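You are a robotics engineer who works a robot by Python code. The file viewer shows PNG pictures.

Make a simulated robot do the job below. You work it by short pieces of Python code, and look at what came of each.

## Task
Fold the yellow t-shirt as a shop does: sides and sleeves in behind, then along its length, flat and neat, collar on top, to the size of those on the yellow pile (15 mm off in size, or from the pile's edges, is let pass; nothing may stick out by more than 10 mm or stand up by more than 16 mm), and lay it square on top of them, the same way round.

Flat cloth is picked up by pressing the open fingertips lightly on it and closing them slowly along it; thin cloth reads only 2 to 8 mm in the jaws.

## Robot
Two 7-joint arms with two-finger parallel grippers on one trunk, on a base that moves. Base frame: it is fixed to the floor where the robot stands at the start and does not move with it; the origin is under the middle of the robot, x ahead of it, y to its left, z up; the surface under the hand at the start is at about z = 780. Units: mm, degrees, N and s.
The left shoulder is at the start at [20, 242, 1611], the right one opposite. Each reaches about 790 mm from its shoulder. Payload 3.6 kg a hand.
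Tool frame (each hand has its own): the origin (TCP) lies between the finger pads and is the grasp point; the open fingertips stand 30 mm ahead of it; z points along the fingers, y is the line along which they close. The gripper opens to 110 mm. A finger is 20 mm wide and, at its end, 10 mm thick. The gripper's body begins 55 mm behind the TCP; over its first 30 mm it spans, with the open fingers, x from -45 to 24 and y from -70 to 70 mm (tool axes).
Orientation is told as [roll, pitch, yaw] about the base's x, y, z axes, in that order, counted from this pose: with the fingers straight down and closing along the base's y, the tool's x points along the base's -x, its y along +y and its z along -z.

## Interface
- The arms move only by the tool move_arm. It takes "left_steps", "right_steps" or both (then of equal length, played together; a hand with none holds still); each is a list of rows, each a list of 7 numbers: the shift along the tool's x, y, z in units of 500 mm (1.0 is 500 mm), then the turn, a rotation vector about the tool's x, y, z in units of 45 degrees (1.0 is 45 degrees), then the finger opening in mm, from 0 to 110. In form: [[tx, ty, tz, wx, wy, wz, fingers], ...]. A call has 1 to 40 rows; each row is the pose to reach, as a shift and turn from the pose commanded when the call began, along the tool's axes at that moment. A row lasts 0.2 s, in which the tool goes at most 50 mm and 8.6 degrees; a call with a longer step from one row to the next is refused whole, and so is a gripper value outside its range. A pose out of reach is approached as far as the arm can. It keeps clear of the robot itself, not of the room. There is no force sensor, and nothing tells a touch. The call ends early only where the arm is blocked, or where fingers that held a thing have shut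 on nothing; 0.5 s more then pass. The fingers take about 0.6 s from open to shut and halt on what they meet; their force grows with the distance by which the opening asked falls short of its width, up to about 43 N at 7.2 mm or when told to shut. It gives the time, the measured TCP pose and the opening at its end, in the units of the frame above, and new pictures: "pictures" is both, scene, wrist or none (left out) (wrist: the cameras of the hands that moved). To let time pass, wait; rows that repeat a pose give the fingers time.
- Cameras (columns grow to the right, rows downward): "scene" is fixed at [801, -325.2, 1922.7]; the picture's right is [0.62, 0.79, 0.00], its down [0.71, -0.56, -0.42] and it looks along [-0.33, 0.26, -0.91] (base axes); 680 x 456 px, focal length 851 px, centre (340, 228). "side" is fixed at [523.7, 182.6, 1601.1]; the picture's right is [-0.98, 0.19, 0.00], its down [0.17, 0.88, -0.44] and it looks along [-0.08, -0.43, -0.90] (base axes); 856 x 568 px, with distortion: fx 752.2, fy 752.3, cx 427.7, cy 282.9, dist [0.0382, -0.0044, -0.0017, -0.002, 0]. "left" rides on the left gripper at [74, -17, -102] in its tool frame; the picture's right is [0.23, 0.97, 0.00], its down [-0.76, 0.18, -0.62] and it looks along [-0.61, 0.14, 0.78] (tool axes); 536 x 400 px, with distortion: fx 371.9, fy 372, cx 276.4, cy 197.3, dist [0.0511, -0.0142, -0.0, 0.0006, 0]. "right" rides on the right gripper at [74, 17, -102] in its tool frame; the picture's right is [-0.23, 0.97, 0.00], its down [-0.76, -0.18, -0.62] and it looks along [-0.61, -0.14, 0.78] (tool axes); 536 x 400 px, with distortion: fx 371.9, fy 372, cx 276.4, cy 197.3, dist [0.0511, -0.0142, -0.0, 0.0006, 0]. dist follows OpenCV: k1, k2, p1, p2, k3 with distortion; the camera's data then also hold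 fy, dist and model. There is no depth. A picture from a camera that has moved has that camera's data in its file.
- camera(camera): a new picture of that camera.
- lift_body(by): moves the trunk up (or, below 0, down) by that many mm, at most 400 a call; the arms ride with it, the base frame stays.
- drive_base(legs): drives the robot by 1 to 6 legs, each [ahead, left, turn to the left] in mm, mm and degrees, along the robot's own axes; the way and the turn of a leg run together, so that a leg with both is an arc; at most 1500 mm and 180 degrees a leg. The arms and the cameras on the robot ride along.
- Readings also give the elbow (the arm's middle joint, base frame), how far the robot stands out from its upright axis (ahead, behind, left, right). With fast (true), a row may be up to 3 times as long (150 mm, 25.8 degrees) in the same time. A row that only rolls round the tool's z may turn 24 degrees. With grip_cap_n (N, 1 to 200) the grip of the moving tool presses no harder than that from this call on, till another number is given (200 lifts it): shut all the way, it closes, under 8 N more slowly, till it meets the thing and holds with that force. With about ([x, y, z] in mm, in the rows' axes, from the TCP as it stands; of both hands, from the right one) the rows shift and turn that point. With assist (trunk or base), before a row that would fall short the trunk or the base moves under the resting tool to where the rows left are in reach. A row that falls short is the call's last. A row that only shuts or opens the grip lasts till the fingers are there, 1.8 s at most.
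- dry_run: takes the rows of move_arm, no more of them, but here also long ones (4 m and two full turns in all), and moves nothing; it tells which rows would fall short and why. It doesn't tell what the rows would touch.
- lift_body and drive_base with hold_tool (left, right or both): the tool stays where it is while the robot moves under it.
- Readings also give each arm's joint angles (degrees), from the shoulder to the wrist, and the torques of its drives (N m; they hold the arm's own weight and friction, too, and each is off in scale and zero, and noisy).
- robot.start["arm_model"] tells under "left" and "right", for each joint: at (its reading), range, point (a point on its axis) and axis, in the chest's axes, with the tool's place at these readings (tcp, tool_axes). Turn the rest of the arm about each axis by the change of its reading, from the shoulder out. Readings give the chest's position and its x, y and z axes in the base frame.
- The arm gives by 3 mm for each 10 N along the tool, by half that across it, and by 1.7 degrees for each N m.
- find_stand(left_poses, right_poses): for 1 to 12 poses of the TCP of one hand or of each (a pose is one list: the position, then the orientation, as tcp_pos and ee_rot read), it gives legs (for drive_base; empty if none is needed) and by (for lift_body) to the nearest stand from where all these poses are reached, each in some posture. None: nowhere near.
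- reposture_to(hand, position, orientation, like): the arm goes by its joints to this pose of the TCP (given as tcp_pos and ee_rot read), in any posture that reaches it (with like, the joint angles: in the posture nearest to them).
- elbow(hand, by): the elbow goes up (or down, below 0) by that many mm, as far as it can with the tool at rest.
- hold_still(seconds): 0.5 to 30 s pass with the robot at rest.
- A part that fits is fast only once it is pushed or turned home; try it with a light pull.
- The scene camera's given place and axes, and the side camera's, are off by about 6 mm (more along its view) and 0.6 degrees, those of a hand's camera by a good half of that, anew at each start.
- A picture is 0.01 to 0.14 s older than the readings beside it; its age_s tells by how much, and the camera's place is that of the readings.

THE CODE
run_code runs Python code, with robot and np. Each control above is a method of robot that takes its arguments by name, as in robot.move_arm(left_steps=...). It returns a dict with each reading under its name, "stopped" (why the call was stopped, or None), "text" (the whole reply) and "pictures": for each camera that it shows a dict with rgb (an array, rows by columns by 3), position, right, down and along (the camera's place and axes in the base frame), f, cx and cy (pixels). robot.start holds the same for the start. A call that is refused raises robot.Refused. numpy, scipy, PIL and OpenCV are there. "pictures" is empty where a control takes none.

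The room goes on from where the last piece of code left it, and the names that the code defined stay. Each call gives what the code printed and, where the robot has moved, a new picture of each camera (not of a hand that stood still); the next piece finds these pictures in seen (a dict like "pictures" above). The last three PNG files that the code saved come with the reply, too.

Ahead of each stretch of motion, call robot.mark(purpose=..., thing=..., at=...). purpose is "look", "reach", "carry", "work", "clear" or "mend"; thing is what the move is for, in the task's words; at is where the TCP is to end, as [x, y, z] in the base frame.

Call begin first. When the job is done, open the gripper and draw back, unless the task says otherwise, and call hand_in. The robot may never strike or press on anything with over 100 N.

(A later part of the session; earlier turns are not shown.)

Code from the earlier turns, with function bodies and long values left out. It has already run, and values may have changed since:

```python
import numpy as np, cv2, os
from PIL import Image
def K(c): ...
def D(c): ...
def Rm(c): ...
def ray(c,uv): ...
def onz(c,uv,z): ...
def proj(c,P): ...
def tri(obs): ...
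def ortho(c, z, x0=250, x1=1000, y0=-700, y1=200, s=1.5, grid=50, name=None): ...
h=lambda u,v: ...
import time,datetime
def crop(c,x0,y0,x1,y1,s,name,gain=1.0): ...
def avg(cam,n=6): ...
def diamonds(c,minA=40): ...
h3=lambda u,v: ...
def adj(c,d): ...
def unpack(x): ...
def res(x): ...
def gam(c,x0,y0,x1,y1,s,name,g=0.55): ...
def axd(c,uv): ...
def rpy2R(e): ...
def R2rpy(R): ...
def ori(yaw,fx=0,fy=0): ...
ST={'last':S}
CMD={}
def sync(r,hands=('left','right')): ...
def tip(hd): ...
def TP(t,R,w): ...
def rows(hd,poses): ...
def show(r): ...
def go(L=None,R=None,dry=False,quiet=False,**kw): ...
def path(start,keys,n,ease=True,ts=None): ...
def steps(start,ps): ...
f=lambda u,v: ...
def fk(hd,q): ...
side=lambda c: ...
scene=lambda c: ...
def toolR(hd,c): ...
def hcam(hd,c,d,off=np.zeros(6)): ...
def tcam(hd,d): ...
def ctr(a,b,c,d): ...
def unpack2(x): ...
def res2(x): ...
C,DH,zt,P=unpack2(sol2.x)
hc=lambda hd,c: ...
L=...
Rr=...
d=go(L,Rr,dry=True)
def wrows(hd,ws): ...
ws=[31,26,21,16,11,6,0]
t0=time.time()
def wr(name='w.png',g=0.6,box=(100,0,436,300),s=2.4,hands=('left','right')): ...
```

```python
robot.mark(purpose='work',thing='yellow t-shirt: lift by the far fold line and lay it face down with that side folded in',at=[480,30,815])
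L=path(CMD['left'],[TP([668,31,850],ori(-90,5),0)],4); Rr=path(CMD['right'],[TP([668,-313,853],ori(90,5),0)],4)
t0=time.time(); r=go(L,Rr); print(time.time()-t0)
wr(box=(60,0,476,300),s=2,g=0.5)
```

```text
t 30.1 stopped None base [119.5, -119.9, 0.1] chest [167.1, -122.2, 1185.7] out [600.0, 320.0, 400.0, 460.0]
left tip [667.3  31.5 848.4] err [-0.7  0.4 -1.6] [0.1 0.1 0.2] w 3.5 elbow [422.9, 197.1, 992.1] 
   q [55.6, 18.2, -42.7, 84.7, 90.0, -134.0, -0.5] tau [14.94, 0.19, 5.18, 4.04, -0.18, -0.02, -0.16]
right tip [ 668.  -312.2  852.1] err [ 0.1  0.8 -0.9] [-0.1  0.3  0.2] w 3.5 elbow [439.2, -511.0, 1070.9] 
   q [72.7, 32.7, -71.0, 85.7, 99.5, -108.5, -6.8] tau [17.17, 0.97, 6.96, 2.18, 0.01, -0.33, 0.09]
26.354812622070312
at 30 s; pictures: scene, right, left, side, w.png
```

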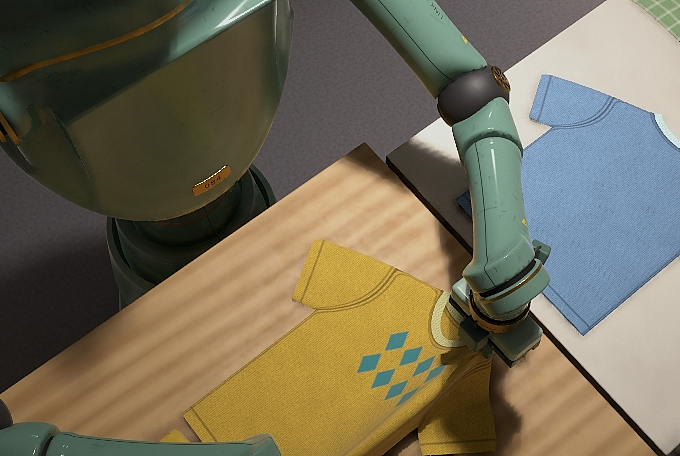

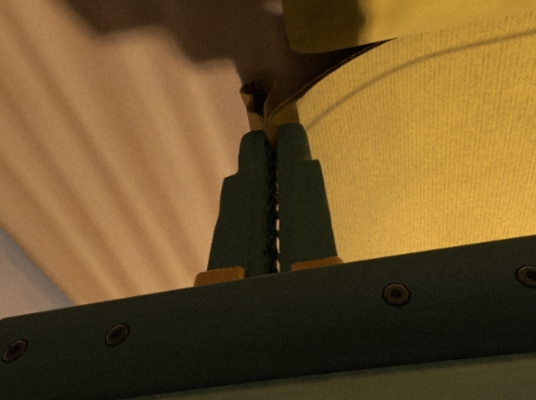

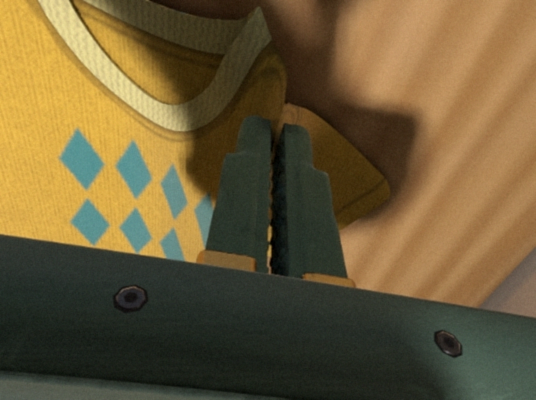

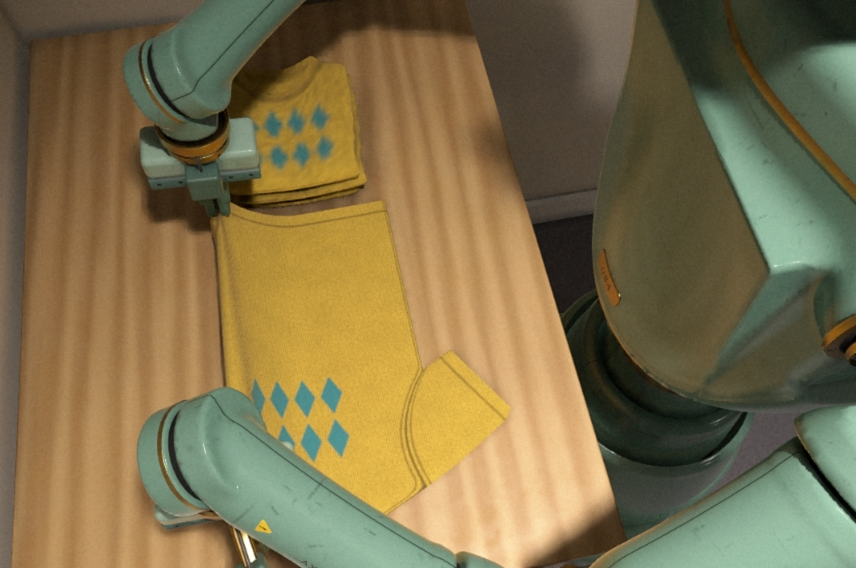

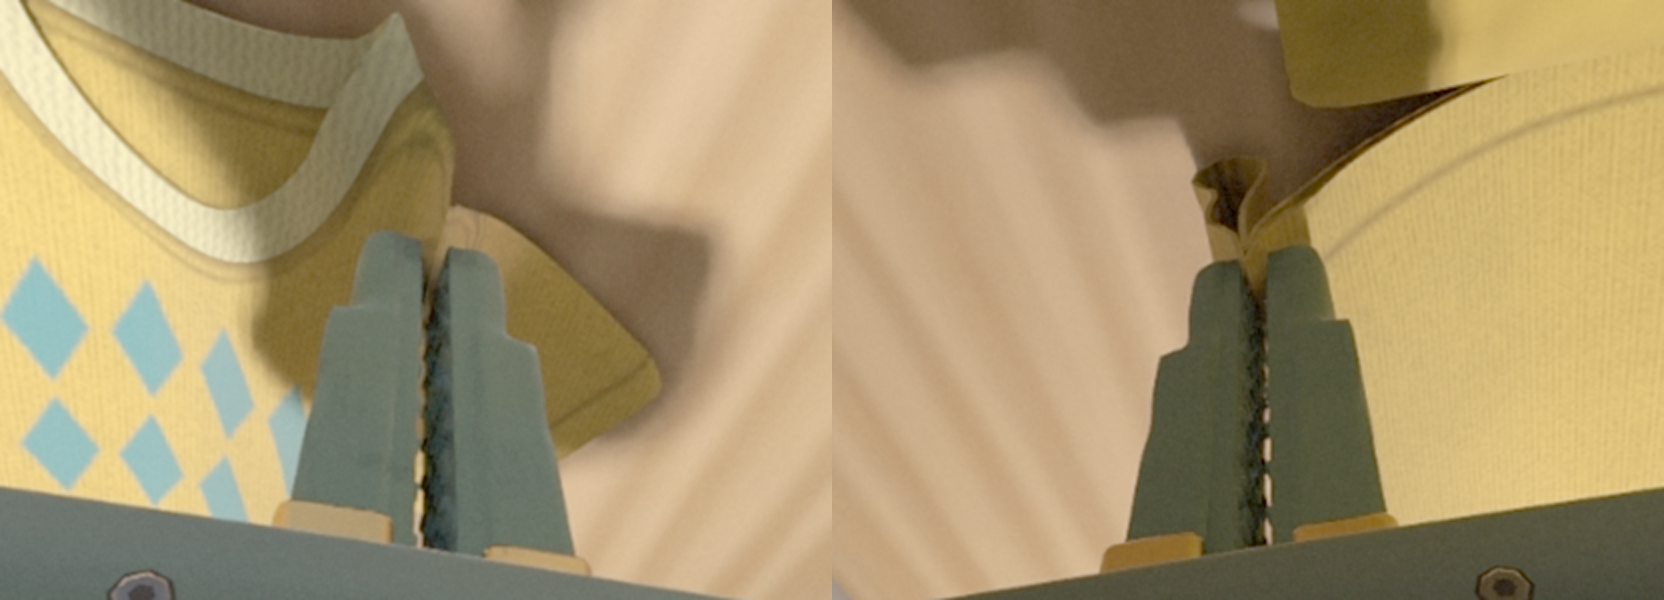

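```python
yL,yR=42,-303
def both(keys,n,ts=None,ease=True,w=0):
    L=path(CMD['left'],[TP([x,yL,z],ori(-90,t),w) for x,z,t in keys],n,ease,ts)
    Rr=path(CMD['right'],[TP([x,yR,z+3],ori(90,t),w) for x,z,t in keys],n,ease,ts)
    print(steps(CMD['left'],L),steps(CMD['right'],Rr)); return L,Rr
up=[(715,980,22),(790,1085,38),(822,1108,42)]
lay=[(800,1085,42),(716,1032,42),(646,982,42),(570,912,41),(517,842,40),(497,808,40),(490,798,40)]
L,Rr=both(up+lay,40,ease=False); d=go(L,Rr,dry=True)
L,Rr=both(up,14)
if 'every row' in d['text']: r=go(L,Rr)
```

```text
(np.float64(22.7), np.float64(2.5)) (np.float64(22.7), np.float64(2.5))
DRY every row is in reach
(np.float64(26.8), np.float64(3.6)) (np.float64(26.8), np.float64(3.6))
t 34.6 stopped None base [119.5, -119.9, 0.1] chest [167.3, -122.2, 1185.2] out [720.0, 320.0, 380.0, 440.0]
left tip [ 822.    41.1 1106.2] err [ 0.2 -0.9 -1.7] [-0.1  0.4  0.1] w 3.5 elbow [483.8, 181.1, 1104.0] 
   q [79.4, 14.7, -36.9, 78.5, 66.9, -116.5, -19.5] tau [16.79, 0.73, 4.81, 3.4, -0.35, 0.09, -0.04]
right tip [ 821.9 -302.3 1109. ] err [ 0.1  0.7 -1.8] [-0.1  0.5  0.2] w 3.2 elbow [475.9, -481.0, 1163.9] 
   q [92.2, 26.4, -61.4, 78.4, 80.0, -101.1, -15.8] tau [19.16, 0.85, 7.5, 1.26, -0.51, -0.09, 0.09]
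at 35 s; pictures: scene, right, left, side
```

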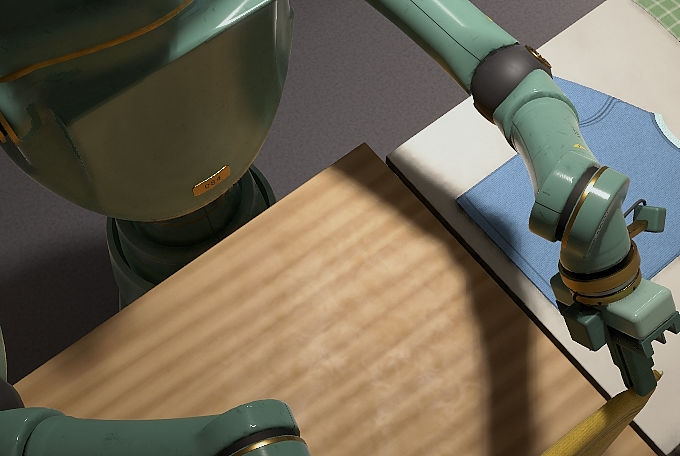

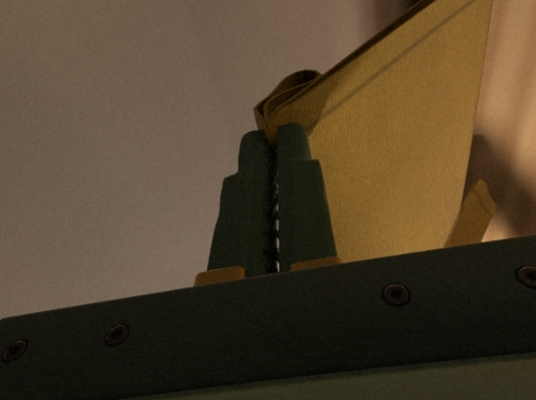

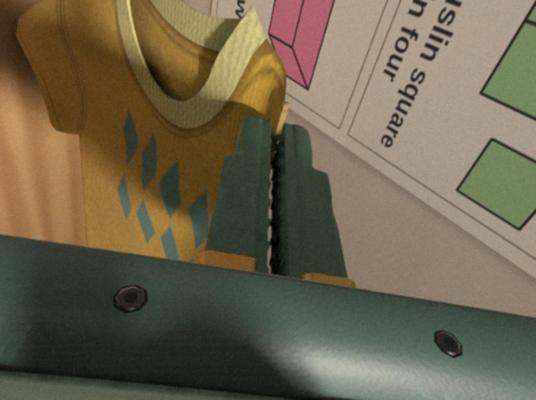

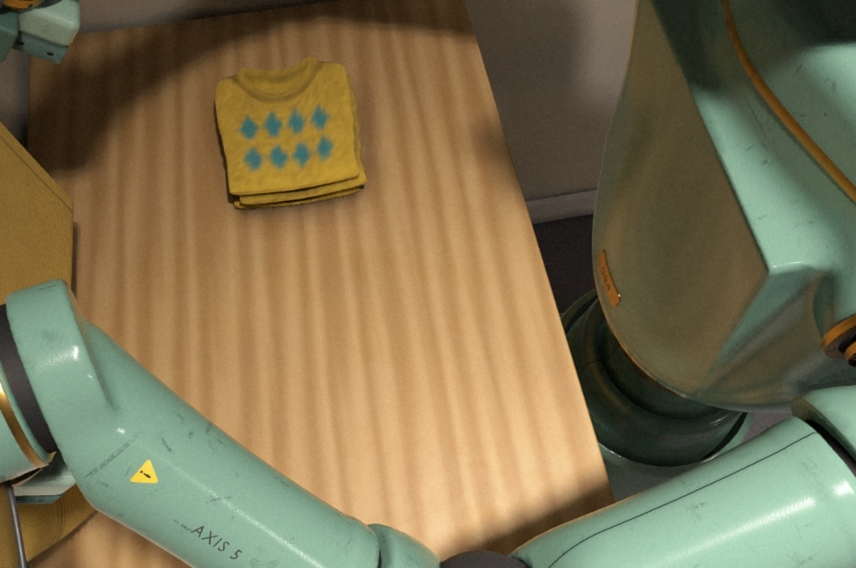

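```python
L,Rr=both(lay,26); r=go(L,Rr)
wr(box=(0,0,536,300),s=1.6,g=0.6)
```

```text
(np.float64(22.7), np.float64(0.3)) (np.float64(22.7), np.float64(0.3))
t 41.7 stopped None base [119.5, -119.9, 0.1] chest [167.1, -122.4, 1184.9] out [380.0, 320.0, 510.0, 530.0]
left tip [488.2  41.7 798.6] err [-1.6 -0.3  0.7] [0.1 0.5 0. ] w 3.5 elbow [246.1, 311.0, 941.9] 
   q [19.0, 42.6, -61.4, 136.3, 24.9, -105.3, 13.0] tau [4.88, 3.38, 3.23, 5.54, -0.56, -0.14, -0.09]
right tip [ 489.3 -303.3  800.9] err [-0.6 -0.6  0. ] [0.3 0.3 0.4] w 3.2 elbow [317.8, -589.9, 1010.0] 
   q [46.3, 51.4, -90.2, 137.3, 30.0, -103.0, 32.1] tau [9.03, 3.47, 4.71, 4.87, -0.57, -0.4, 0.04]
at 42 s; pictures: scene, right, left, side, w.png
```

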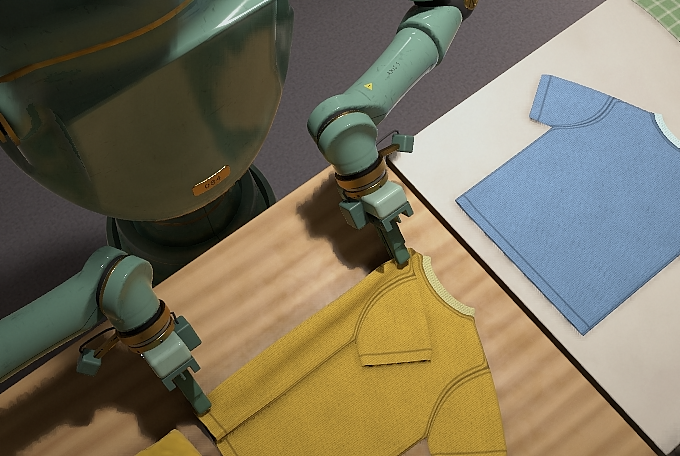

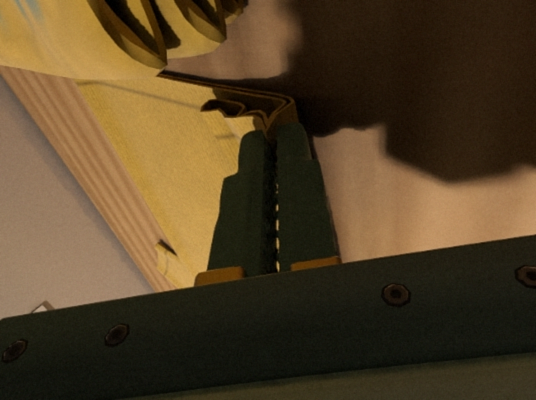

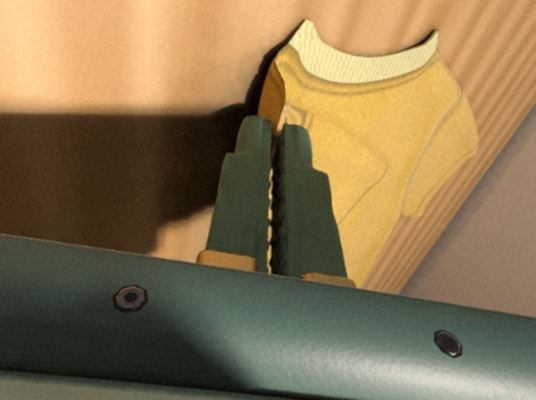

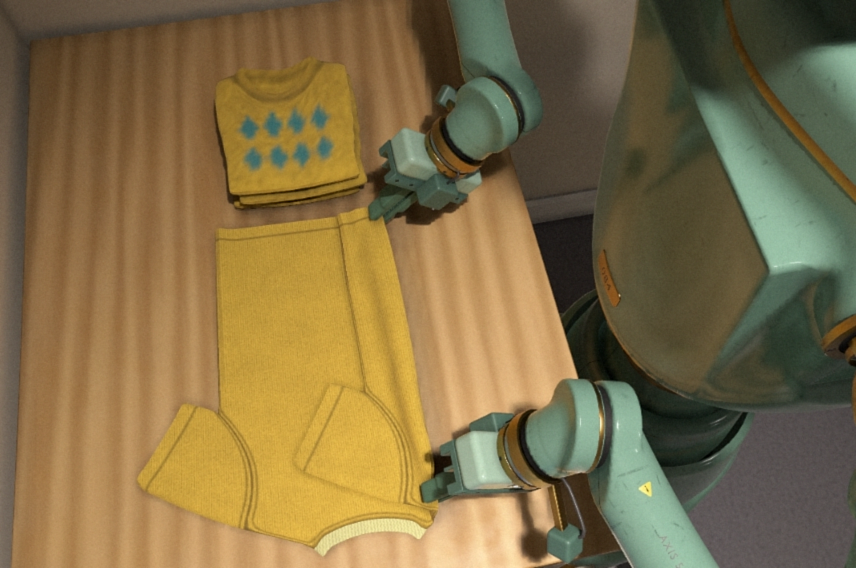

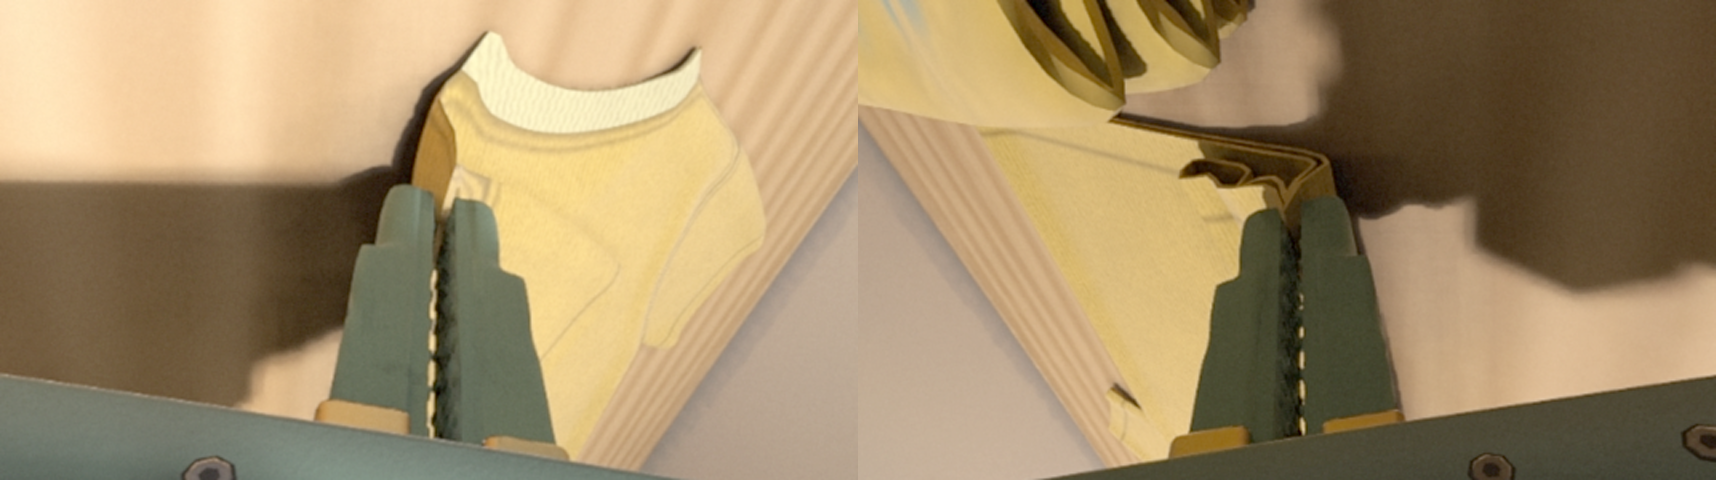

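```python
sdc=side(avg('side',3)); ortho(sdc,783,420,830,-360,120,s=3,grid=20,name='o1.png')
c=hc('right',avg('right',4)); gam(c,150,50,350,170,7,'g1.png',0.6)
c=hc('left',avg('left',4)); gam(c,200,10,400,150,7,'g2.png',0.9)
```

```text
at 42 s; pictures: o1.png, g1.png, g2.png
```

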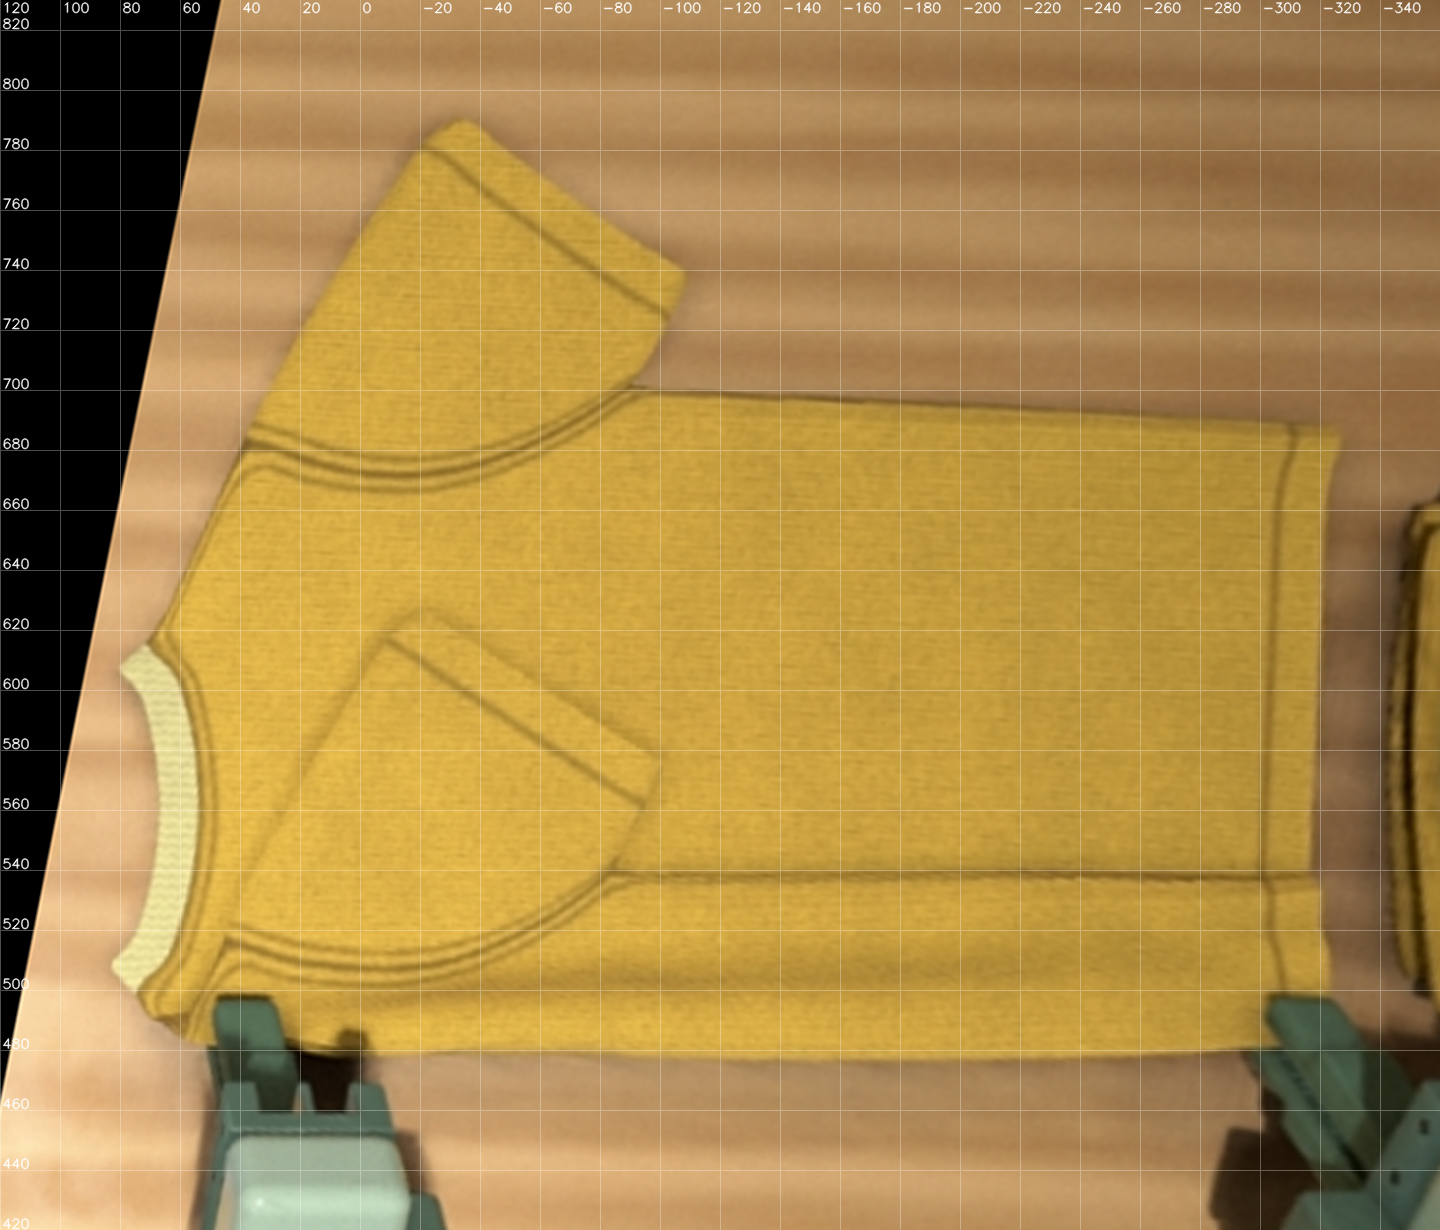

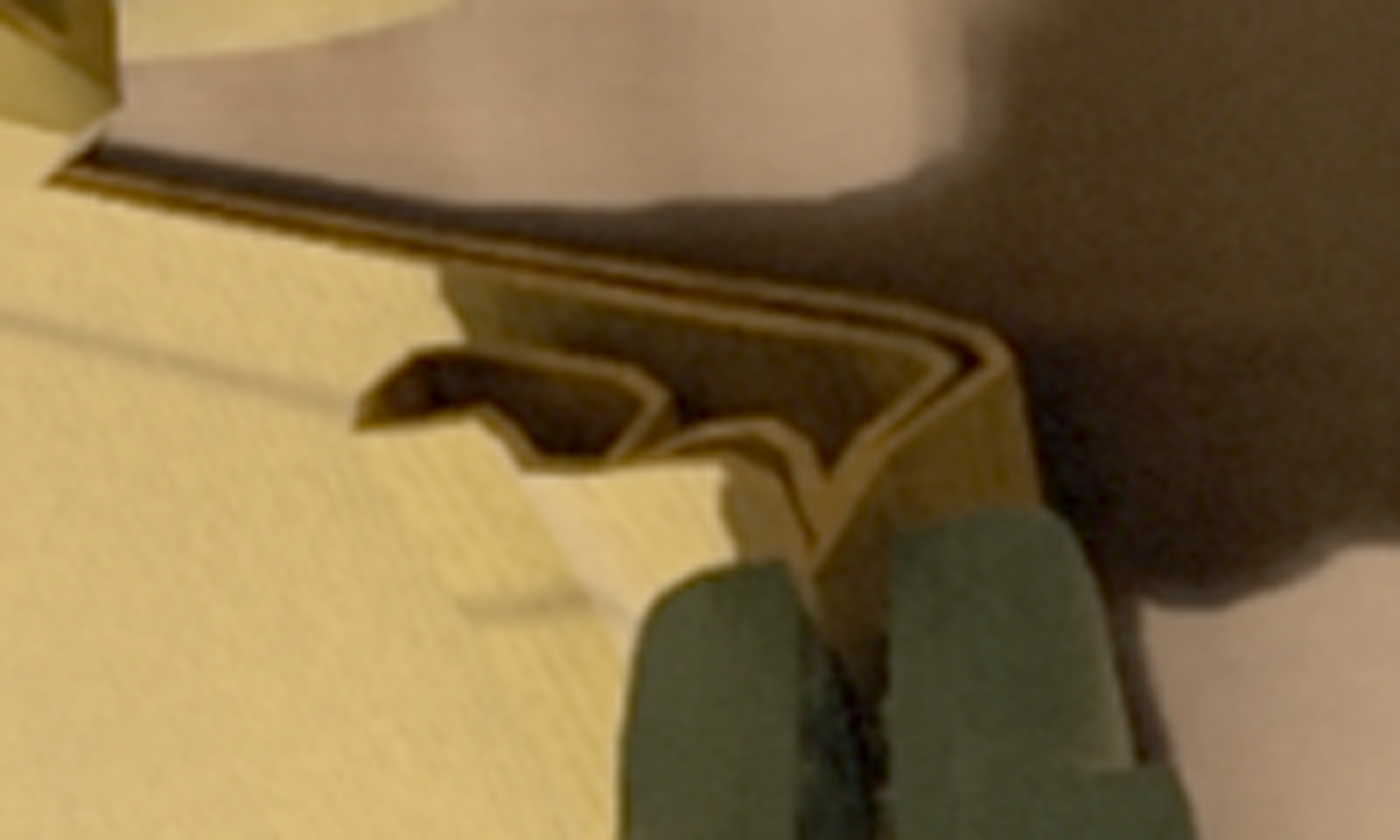

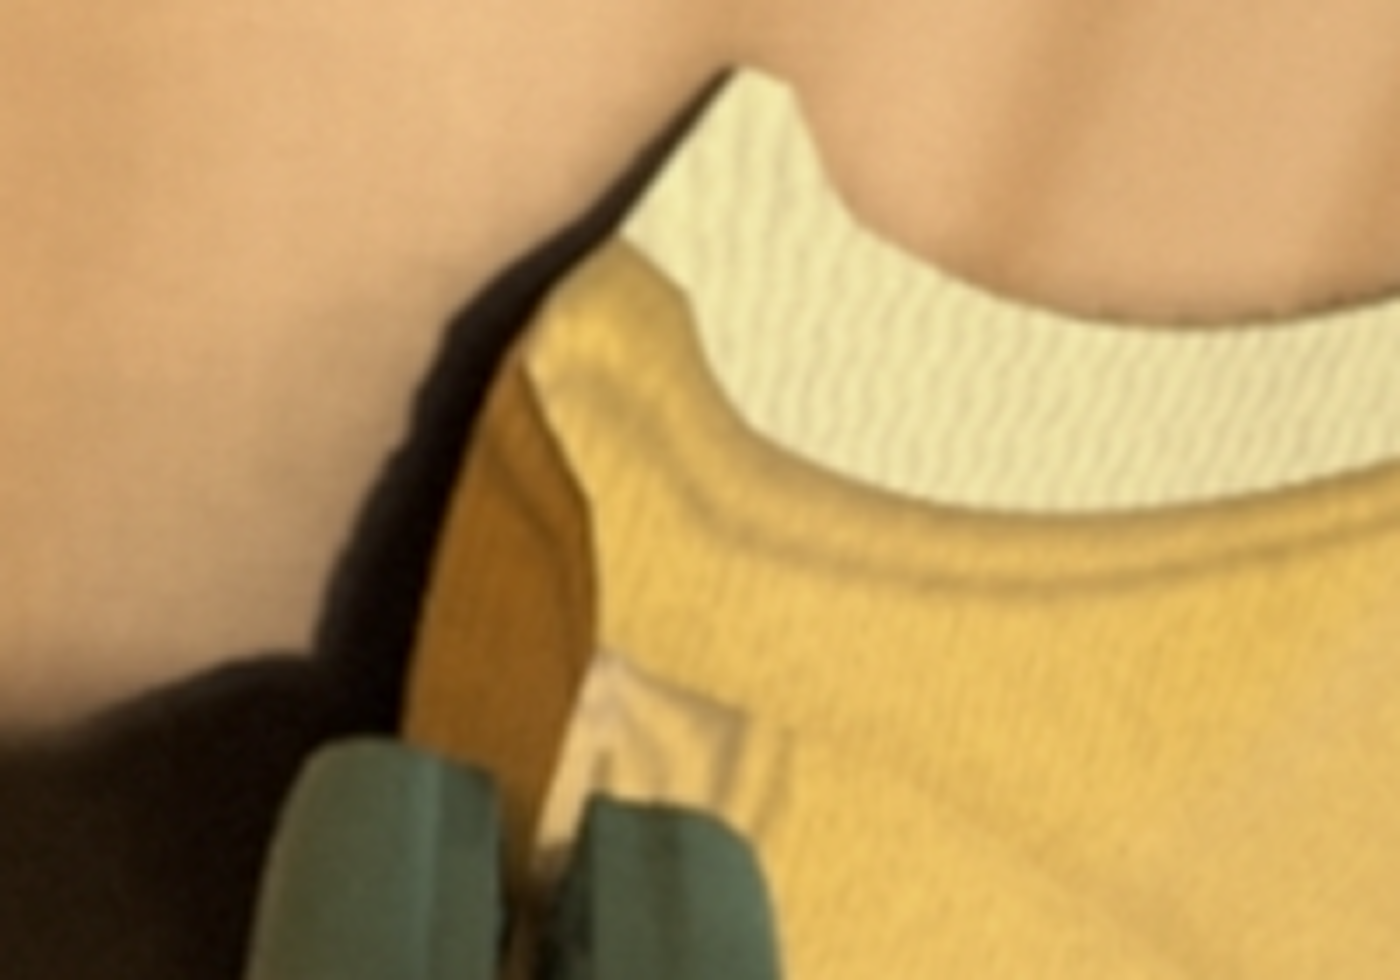

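```python
L=path(CMD['left'],[TP([470,43,795],ori(-90,39),0)],4); Rr=path(CMD['right'],[TP([469,-304,798],ori(90,39),0)],4)
L2=[TP([470,43,796],ori(-90,39),9),TP([470,43,797],ori(-90,39),18),TP([465,43,803],ori(-90,36),20),TP([459,43,812],ori(-90,31),20),TP([462,43,830],ori(-90,24),24),TP([478,43,852],ori(-90,17),28)]
R2=[TP(p+30*R_[:,2]+[-1,-347,3],ori(90,t),w) for (p,R_,w),t in zip(L2,[39,39,36,31,24,17])]
d=go(L+L2,Rr+R2,dry=True)
if 'every row' in d['text']:
    r=go(L,Rr)
    robot.mark(purpose='clear',thing='yellow t-shirt, first fold',at=[469,43,880])
    r=go(L2,R2)
    sdc=side(avg('side',3)); ortho(sdc,783,420,830,-360,120,s=3,grid=20,name='o1.png')
```

```text
DRY every row is in reach
t 43.1 stopped None base [119.5, -119.9, 0.1] chest [167.1, -122.4, 1184.9] out [360.0, 320.0, 510.0, 530.0]
left tip [468.5  43.  795.3] err [-1.4  0.   0.4] [0.  0.3 0. ] w 3.5 elbow [234.1, 315.0, 942.1] 
   q [16.3, 43.5, -62.2, 138.2, 23.2, -106.1, 14.1] tau [4.62, 3.55, 3.33, 5.49, -0.48, -0.26, -0.04]
right tip [ 467.6 -304.   797.6] err [-1.3 -0.1 -0.4] [0.2 0.1 0.2] w 3.2 elbow [308.0, -591.1, 1004.1] 
   q [43.4, 51.7, -90.9, 139.4, 28.7, -105.8, 34.0] tau [6.78, 3.06, 4.53, 5.55, -0.51, -0.59, 0.13]
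t 44.7 stopped None base [119.5, -119.9, 0.1] chest [167.2, -122.4, 1184.8] out [390.0, 320.0, 480.0, 530.0]
left tip [476.5  43.  852. ] err [-1.4 -0.1  0. ] [0.1 0.2 0. ] w 28.0 elbow [305.1, 283.0, 941.9] 
   q [30.3, 35.5, -46.6, 138.9, 88.8, -146.7, 32.3] tau [7.21, 3.56, 3.86, 3.98, -0.27, -0.06, -0.03]
right tip [ 476.3 -303.8  854. ] err [-0.5  0.2 -1. ] [-0.   0.3  0. ] w 28.2 elbow [358.1, -588.0, 1045.9] 
   q [58.7, 50.5, -76.5, 139.7, 82.3, -116.3, 31.4] tau [10.1, 2.97, 5.89, 3.35, -0.12, -0.39, 0.1]
at 45 s; pictures: scene, right, left, side, o1.png
```

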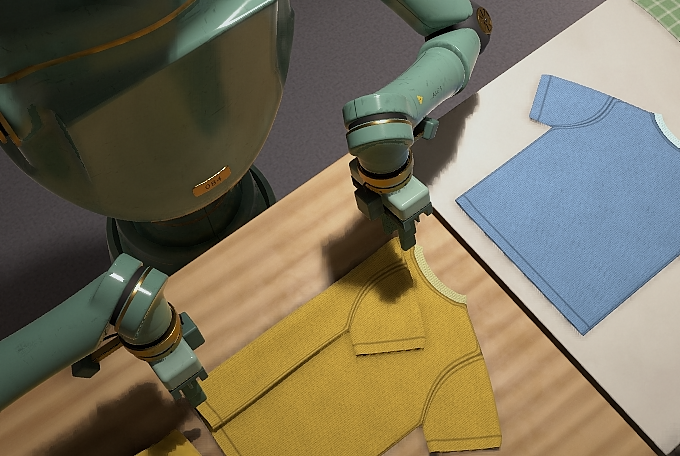

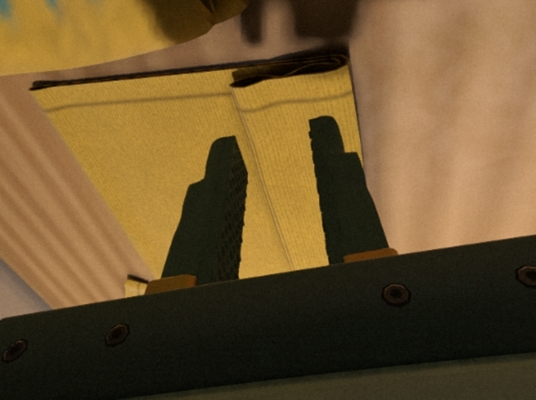

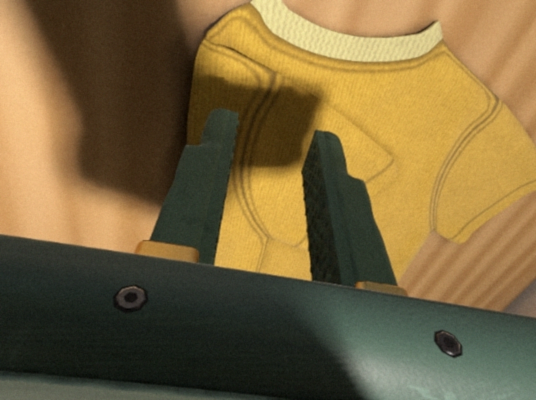

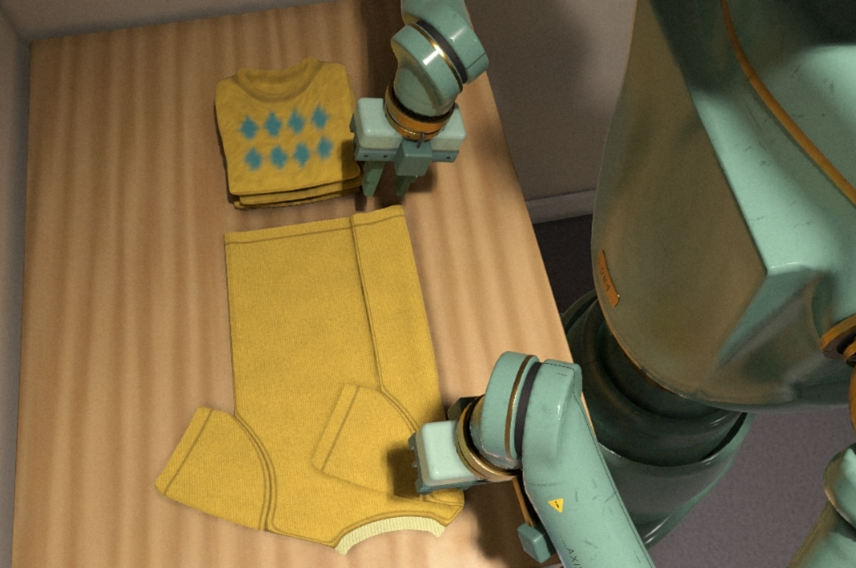

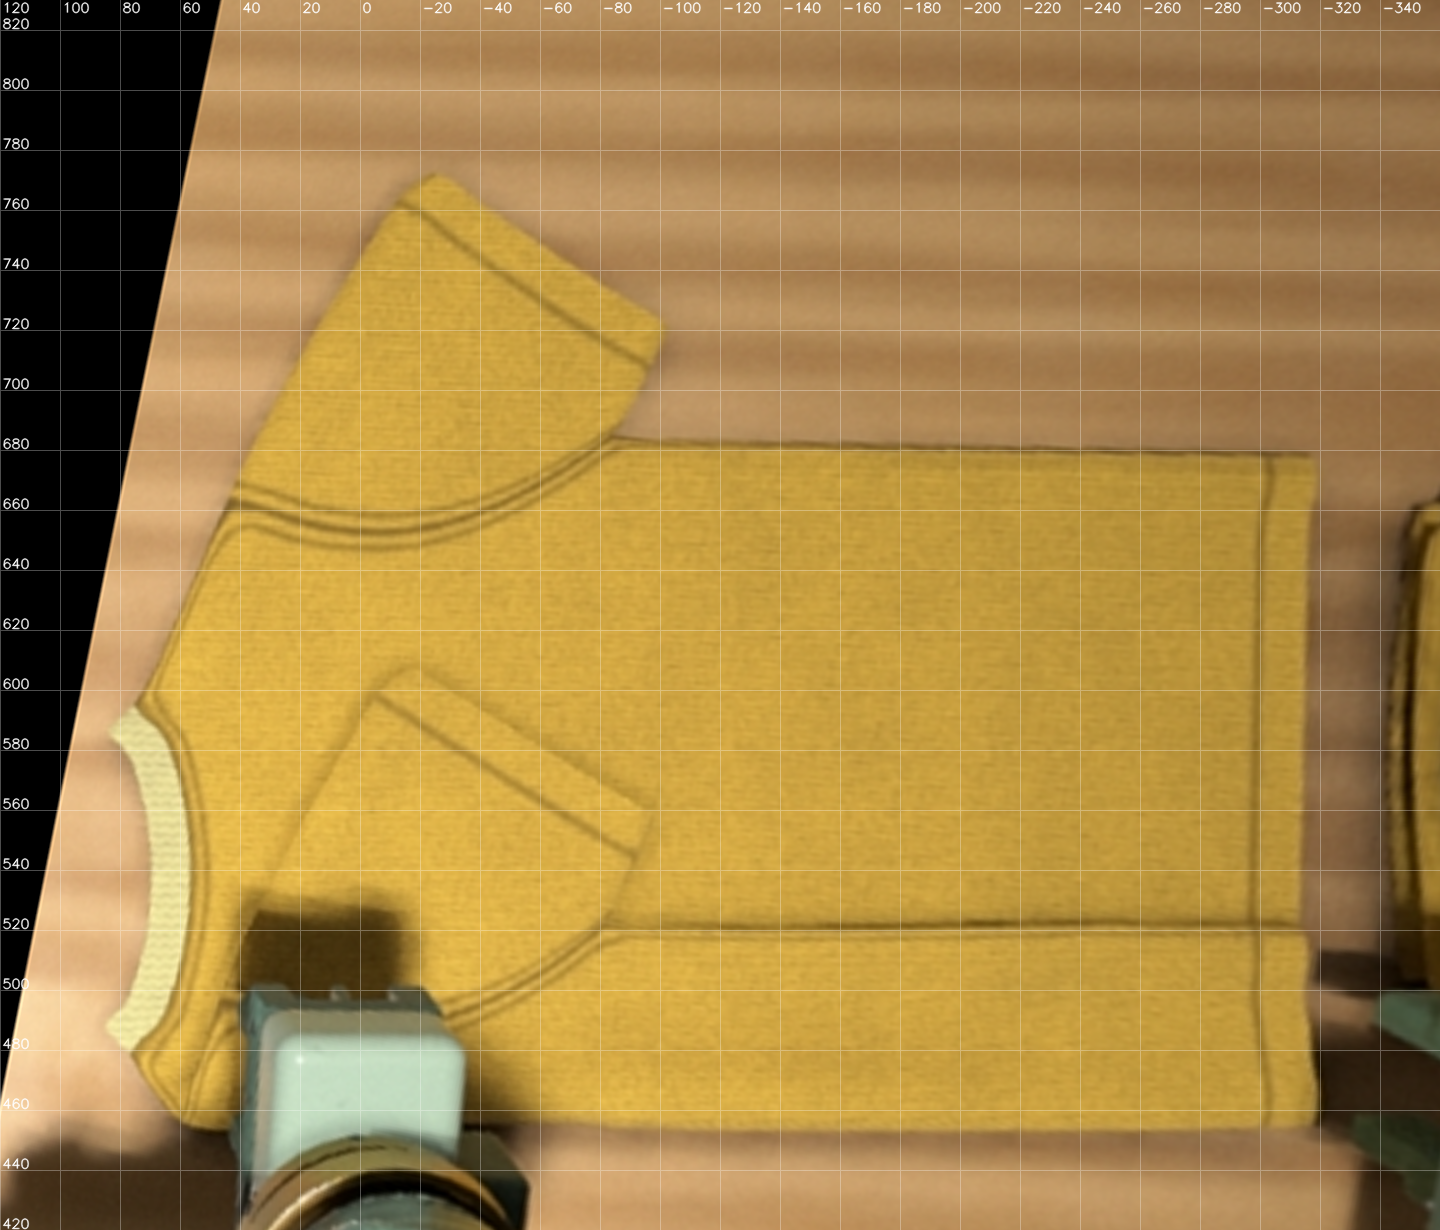

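```python
def sh(b,zs=1182,fw=67):
    a=np.radians(b[2]); f=np.array([np.cos(a),np.sin(a),0]); l=np.array([-np.sin(a),np.cos(a),0]); c=np.array([b[0],b[1],zs])+fw*f
    return c+242*l,c-242*l
def wp(t,R): return np.array(t)-220*R[:,2]
W2L=[wp([753,-26,781],ori(-90)),wp([508,-26,800],ori(-90,35))]; W2R=[wp([661,-304,783],ori(90)),wp([597,-304,800],ori(90,40))]
W3L=[wp([602,-298,783],ori(180,0,0)),wp([602,40,805],ori(180,0,-20))]; W3R=[wp([473,-298,783],ori(0,15)),wp([473,40,805],ori(0,15,-20))]
W4L=[wp([602,-125,783],ori(180)),wp([645,-560,1050],ori(180,0,-40)),wp([645,-350,850],ori(180,0,-40))]; W4R=[wp([473,-125,783],ori(0,15)),wp([515,-560,1050],ori(0,15,-40)),wp([515,-350,850],ori(0,15,-40))]
for b in [(120,-122,0),(118,-130,-8),(118,-130,-12),(115,-145,-13),(115,-130,-16),(120,-180,-25),(120,-200,-30)]:
    sl,sr=sh(b); d=lambda s,W:[int(np.linalg.norm(w-s)) for w in W]
    print(b,'f2',d(sl,W2L),d(sr,W2R),'f3',d(sl,W3L),d(sr,W3R),'tr',d(sl,W4L),d(sr,W4R),'leg',int(np.hypot(322-b[0],78-b[1])))
c=hc('left',avg('left',3)); ortho(c,783,420,830,-200,120,s=3,grid=20,name='o2.png')
c=scene(avg('scene',3)); ortho(c,783,420,830,-360,120,s=3,grid=20,name='o3.png');
```

```text
(120, -122, 0) f2 [611, 316] [510, 348] f3 [615, 448] [302, 559] tr [514, 707, 586] [379, 282, 358] leg 284
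(118, -130, -8) f2 [578, 288] [545, 379] f3 [581, 420] [334, 588] tr [479, 672, 551] [411, 316, 393] leg 291
(118, -130, -12) f2 [562, 276] [562, 394] f3 [565, 406] [348, 597] tr [463, 657, 535] [424, 333, 408] leg 291
(115, -145, -13) f2 [558, 269] [571, 403] f3 [553, 406] [358, 613] tr [455, 643, 525] [438, 338, 420] leg 304
(115, -130, -16) f2 [549, 266] [581, 411] f3 [552, 395] [365, 608] tr [449, 642, 521] [438, 353, 425] leg 293
(120, -180, -25) f2 [505, 227] [621, 450] f3 [478, 376] [406, 663] tr [390, 562, 453] [490, 385, 473] leg 327
(120, -200, -30) f2 [488, 218] [645, 473] f3 [446, 374] [429, 687] tr [366, 526, 424] [514, 407, 497] leg 343
at 45 s; pictures: o2.png, o3.png
```

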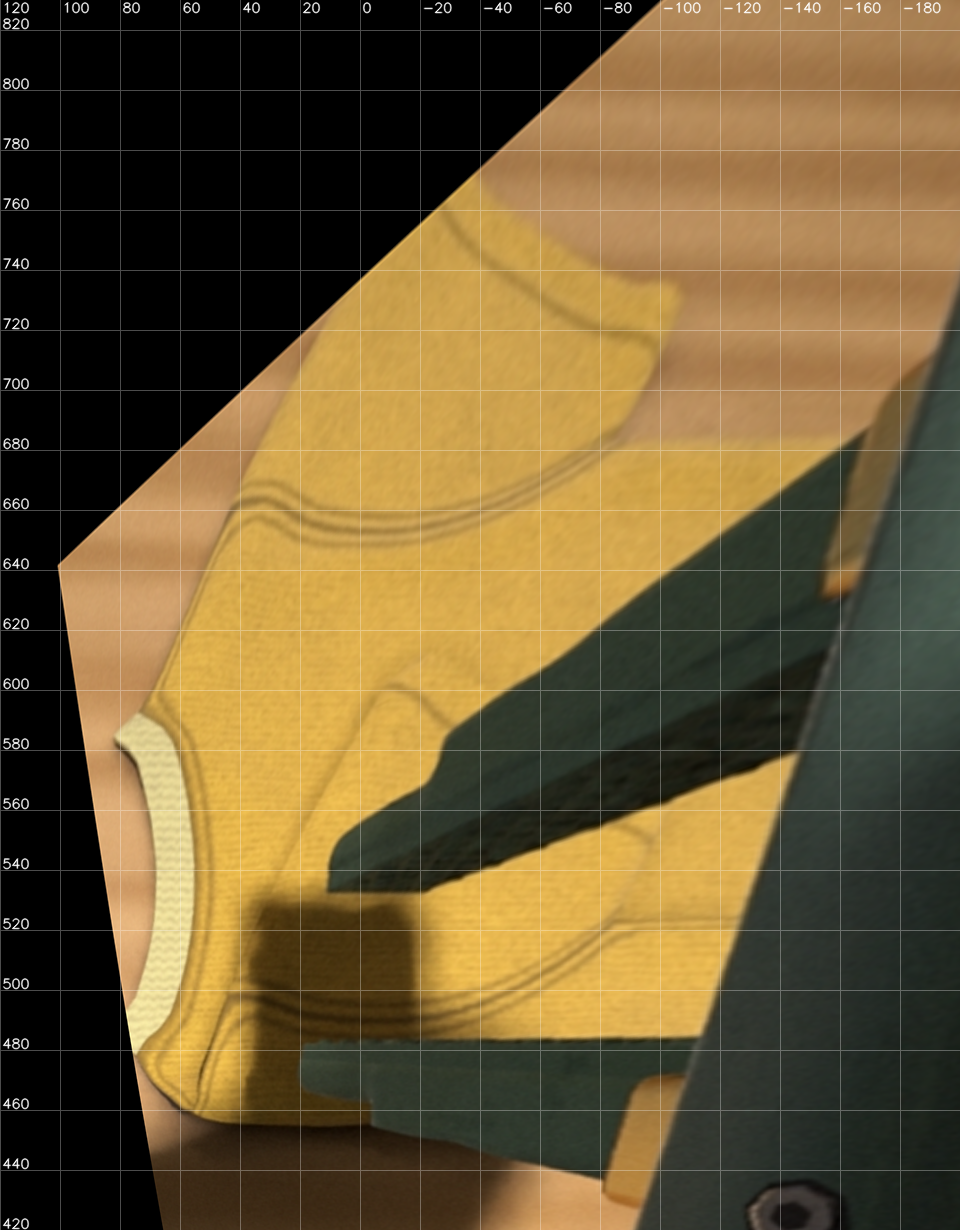

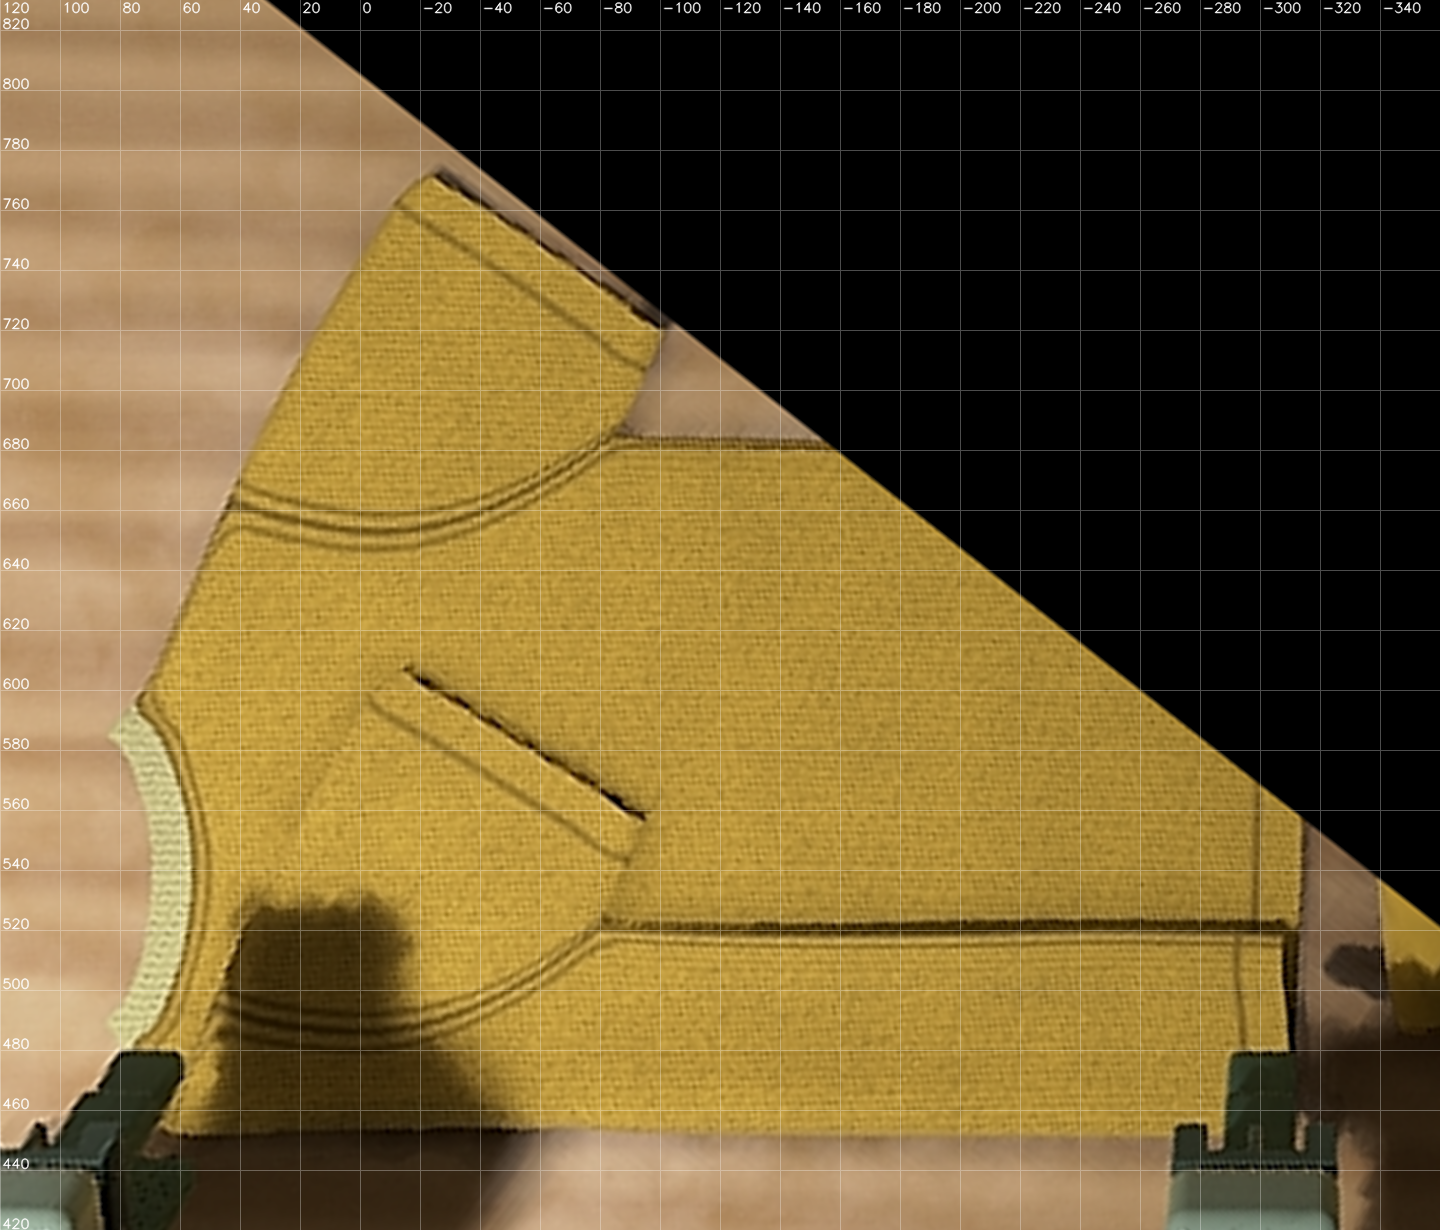

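```python
robot.mark(purpose='reach',thing='yellow t-shirt, second sleeve tip and hem corner',at=[753,-26,811])
L=path(CMD['left'],[TP([715,-20,850],ori(-90),26)],8); Rr=path(CMD['right'],[TP([655,-301,850],ori(90),26)],8)
print(steps(CMD['left'],L),steps(CMD['right'],Rr)); d=go(L,Rr,dry=True)
if 'every row' in d['text']:
    r=go(L,Rr)
    r=robot.drive_base(legs=[[-2,-8,-9]],hold_tool='both'); show(r); ST['last']=r
    if 'reach' in r['text'] or r['stopped']: print(r['text'])
```

```text
(np.float64(40.1), np.float64(2.7)) (np.float64(29.6), np.float64(2.7))
DRY every row is in reach
t 46.9 stopped None base [119.5, -119.9, 0.1] chest [167.1, -122.4, 1184.9] out [660.0, 320.0, 320.0, 450.0]
left tip [713.1 -20.2 848.8] err [-1.6 -0.4 -1.2] [0.3 0.5 0.1] w 25.0 elbow [463.0, 117.0, 1033.0] 
   q [66.2, 3.3, -42.0, 55.9, 82.7, -128.1, -11.8] tau [16.88, -0.47, 3.48, 4.58, -0.14, 0.12, -0.07]
right tip [ 654.2 -300.3  849.7] err [-0.7  0.8 -0.3] [-0.1  0.2  0.2] w 25.2 elbow [443.1, -498.1, 1064.9] 
   q [72.1, 30.1, -69.6, 83.5, 104.7, -114.5, -3.8] tau [16.84, 0.94, 7.27, 2.79, 0.03, -0.09, 0.11]
t 49.0 stopped None base [109.0, -128.2, -9.2] chest [164.6, -138.4, 1184.7] out [640.0, 320.0, 400.0, 360.0]
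left tip [713.7 -19.3 848.6] err [-1.2  0.7 -1.4] [-0.   0.2  0.1] w 25.0 elbow [478.0, 135.9, 1006.1] 
   q [58.6, 17.8, -36.4, 72.7, 91.7, -136.9, -1.1] tau [15.88, 1.12, 4.32, 3.93, 0.04, -0.04, -0.1]
right tip [ 654.6 -299.7  849.2] err [-0.2  1.3 -0.8] [-0.   0.4  0.4] w 25.2 elbow [422.0, -471.0, 1067.2] 
   q [75.0, 13.3, -70.9, 68.4, 102.0, -114.4, -11.3] tau [19.19, -1.1, 6.57, 2.76, 0.1, -0.09, 0.07]
at 49 s; pictures: scene, right, left, side
```

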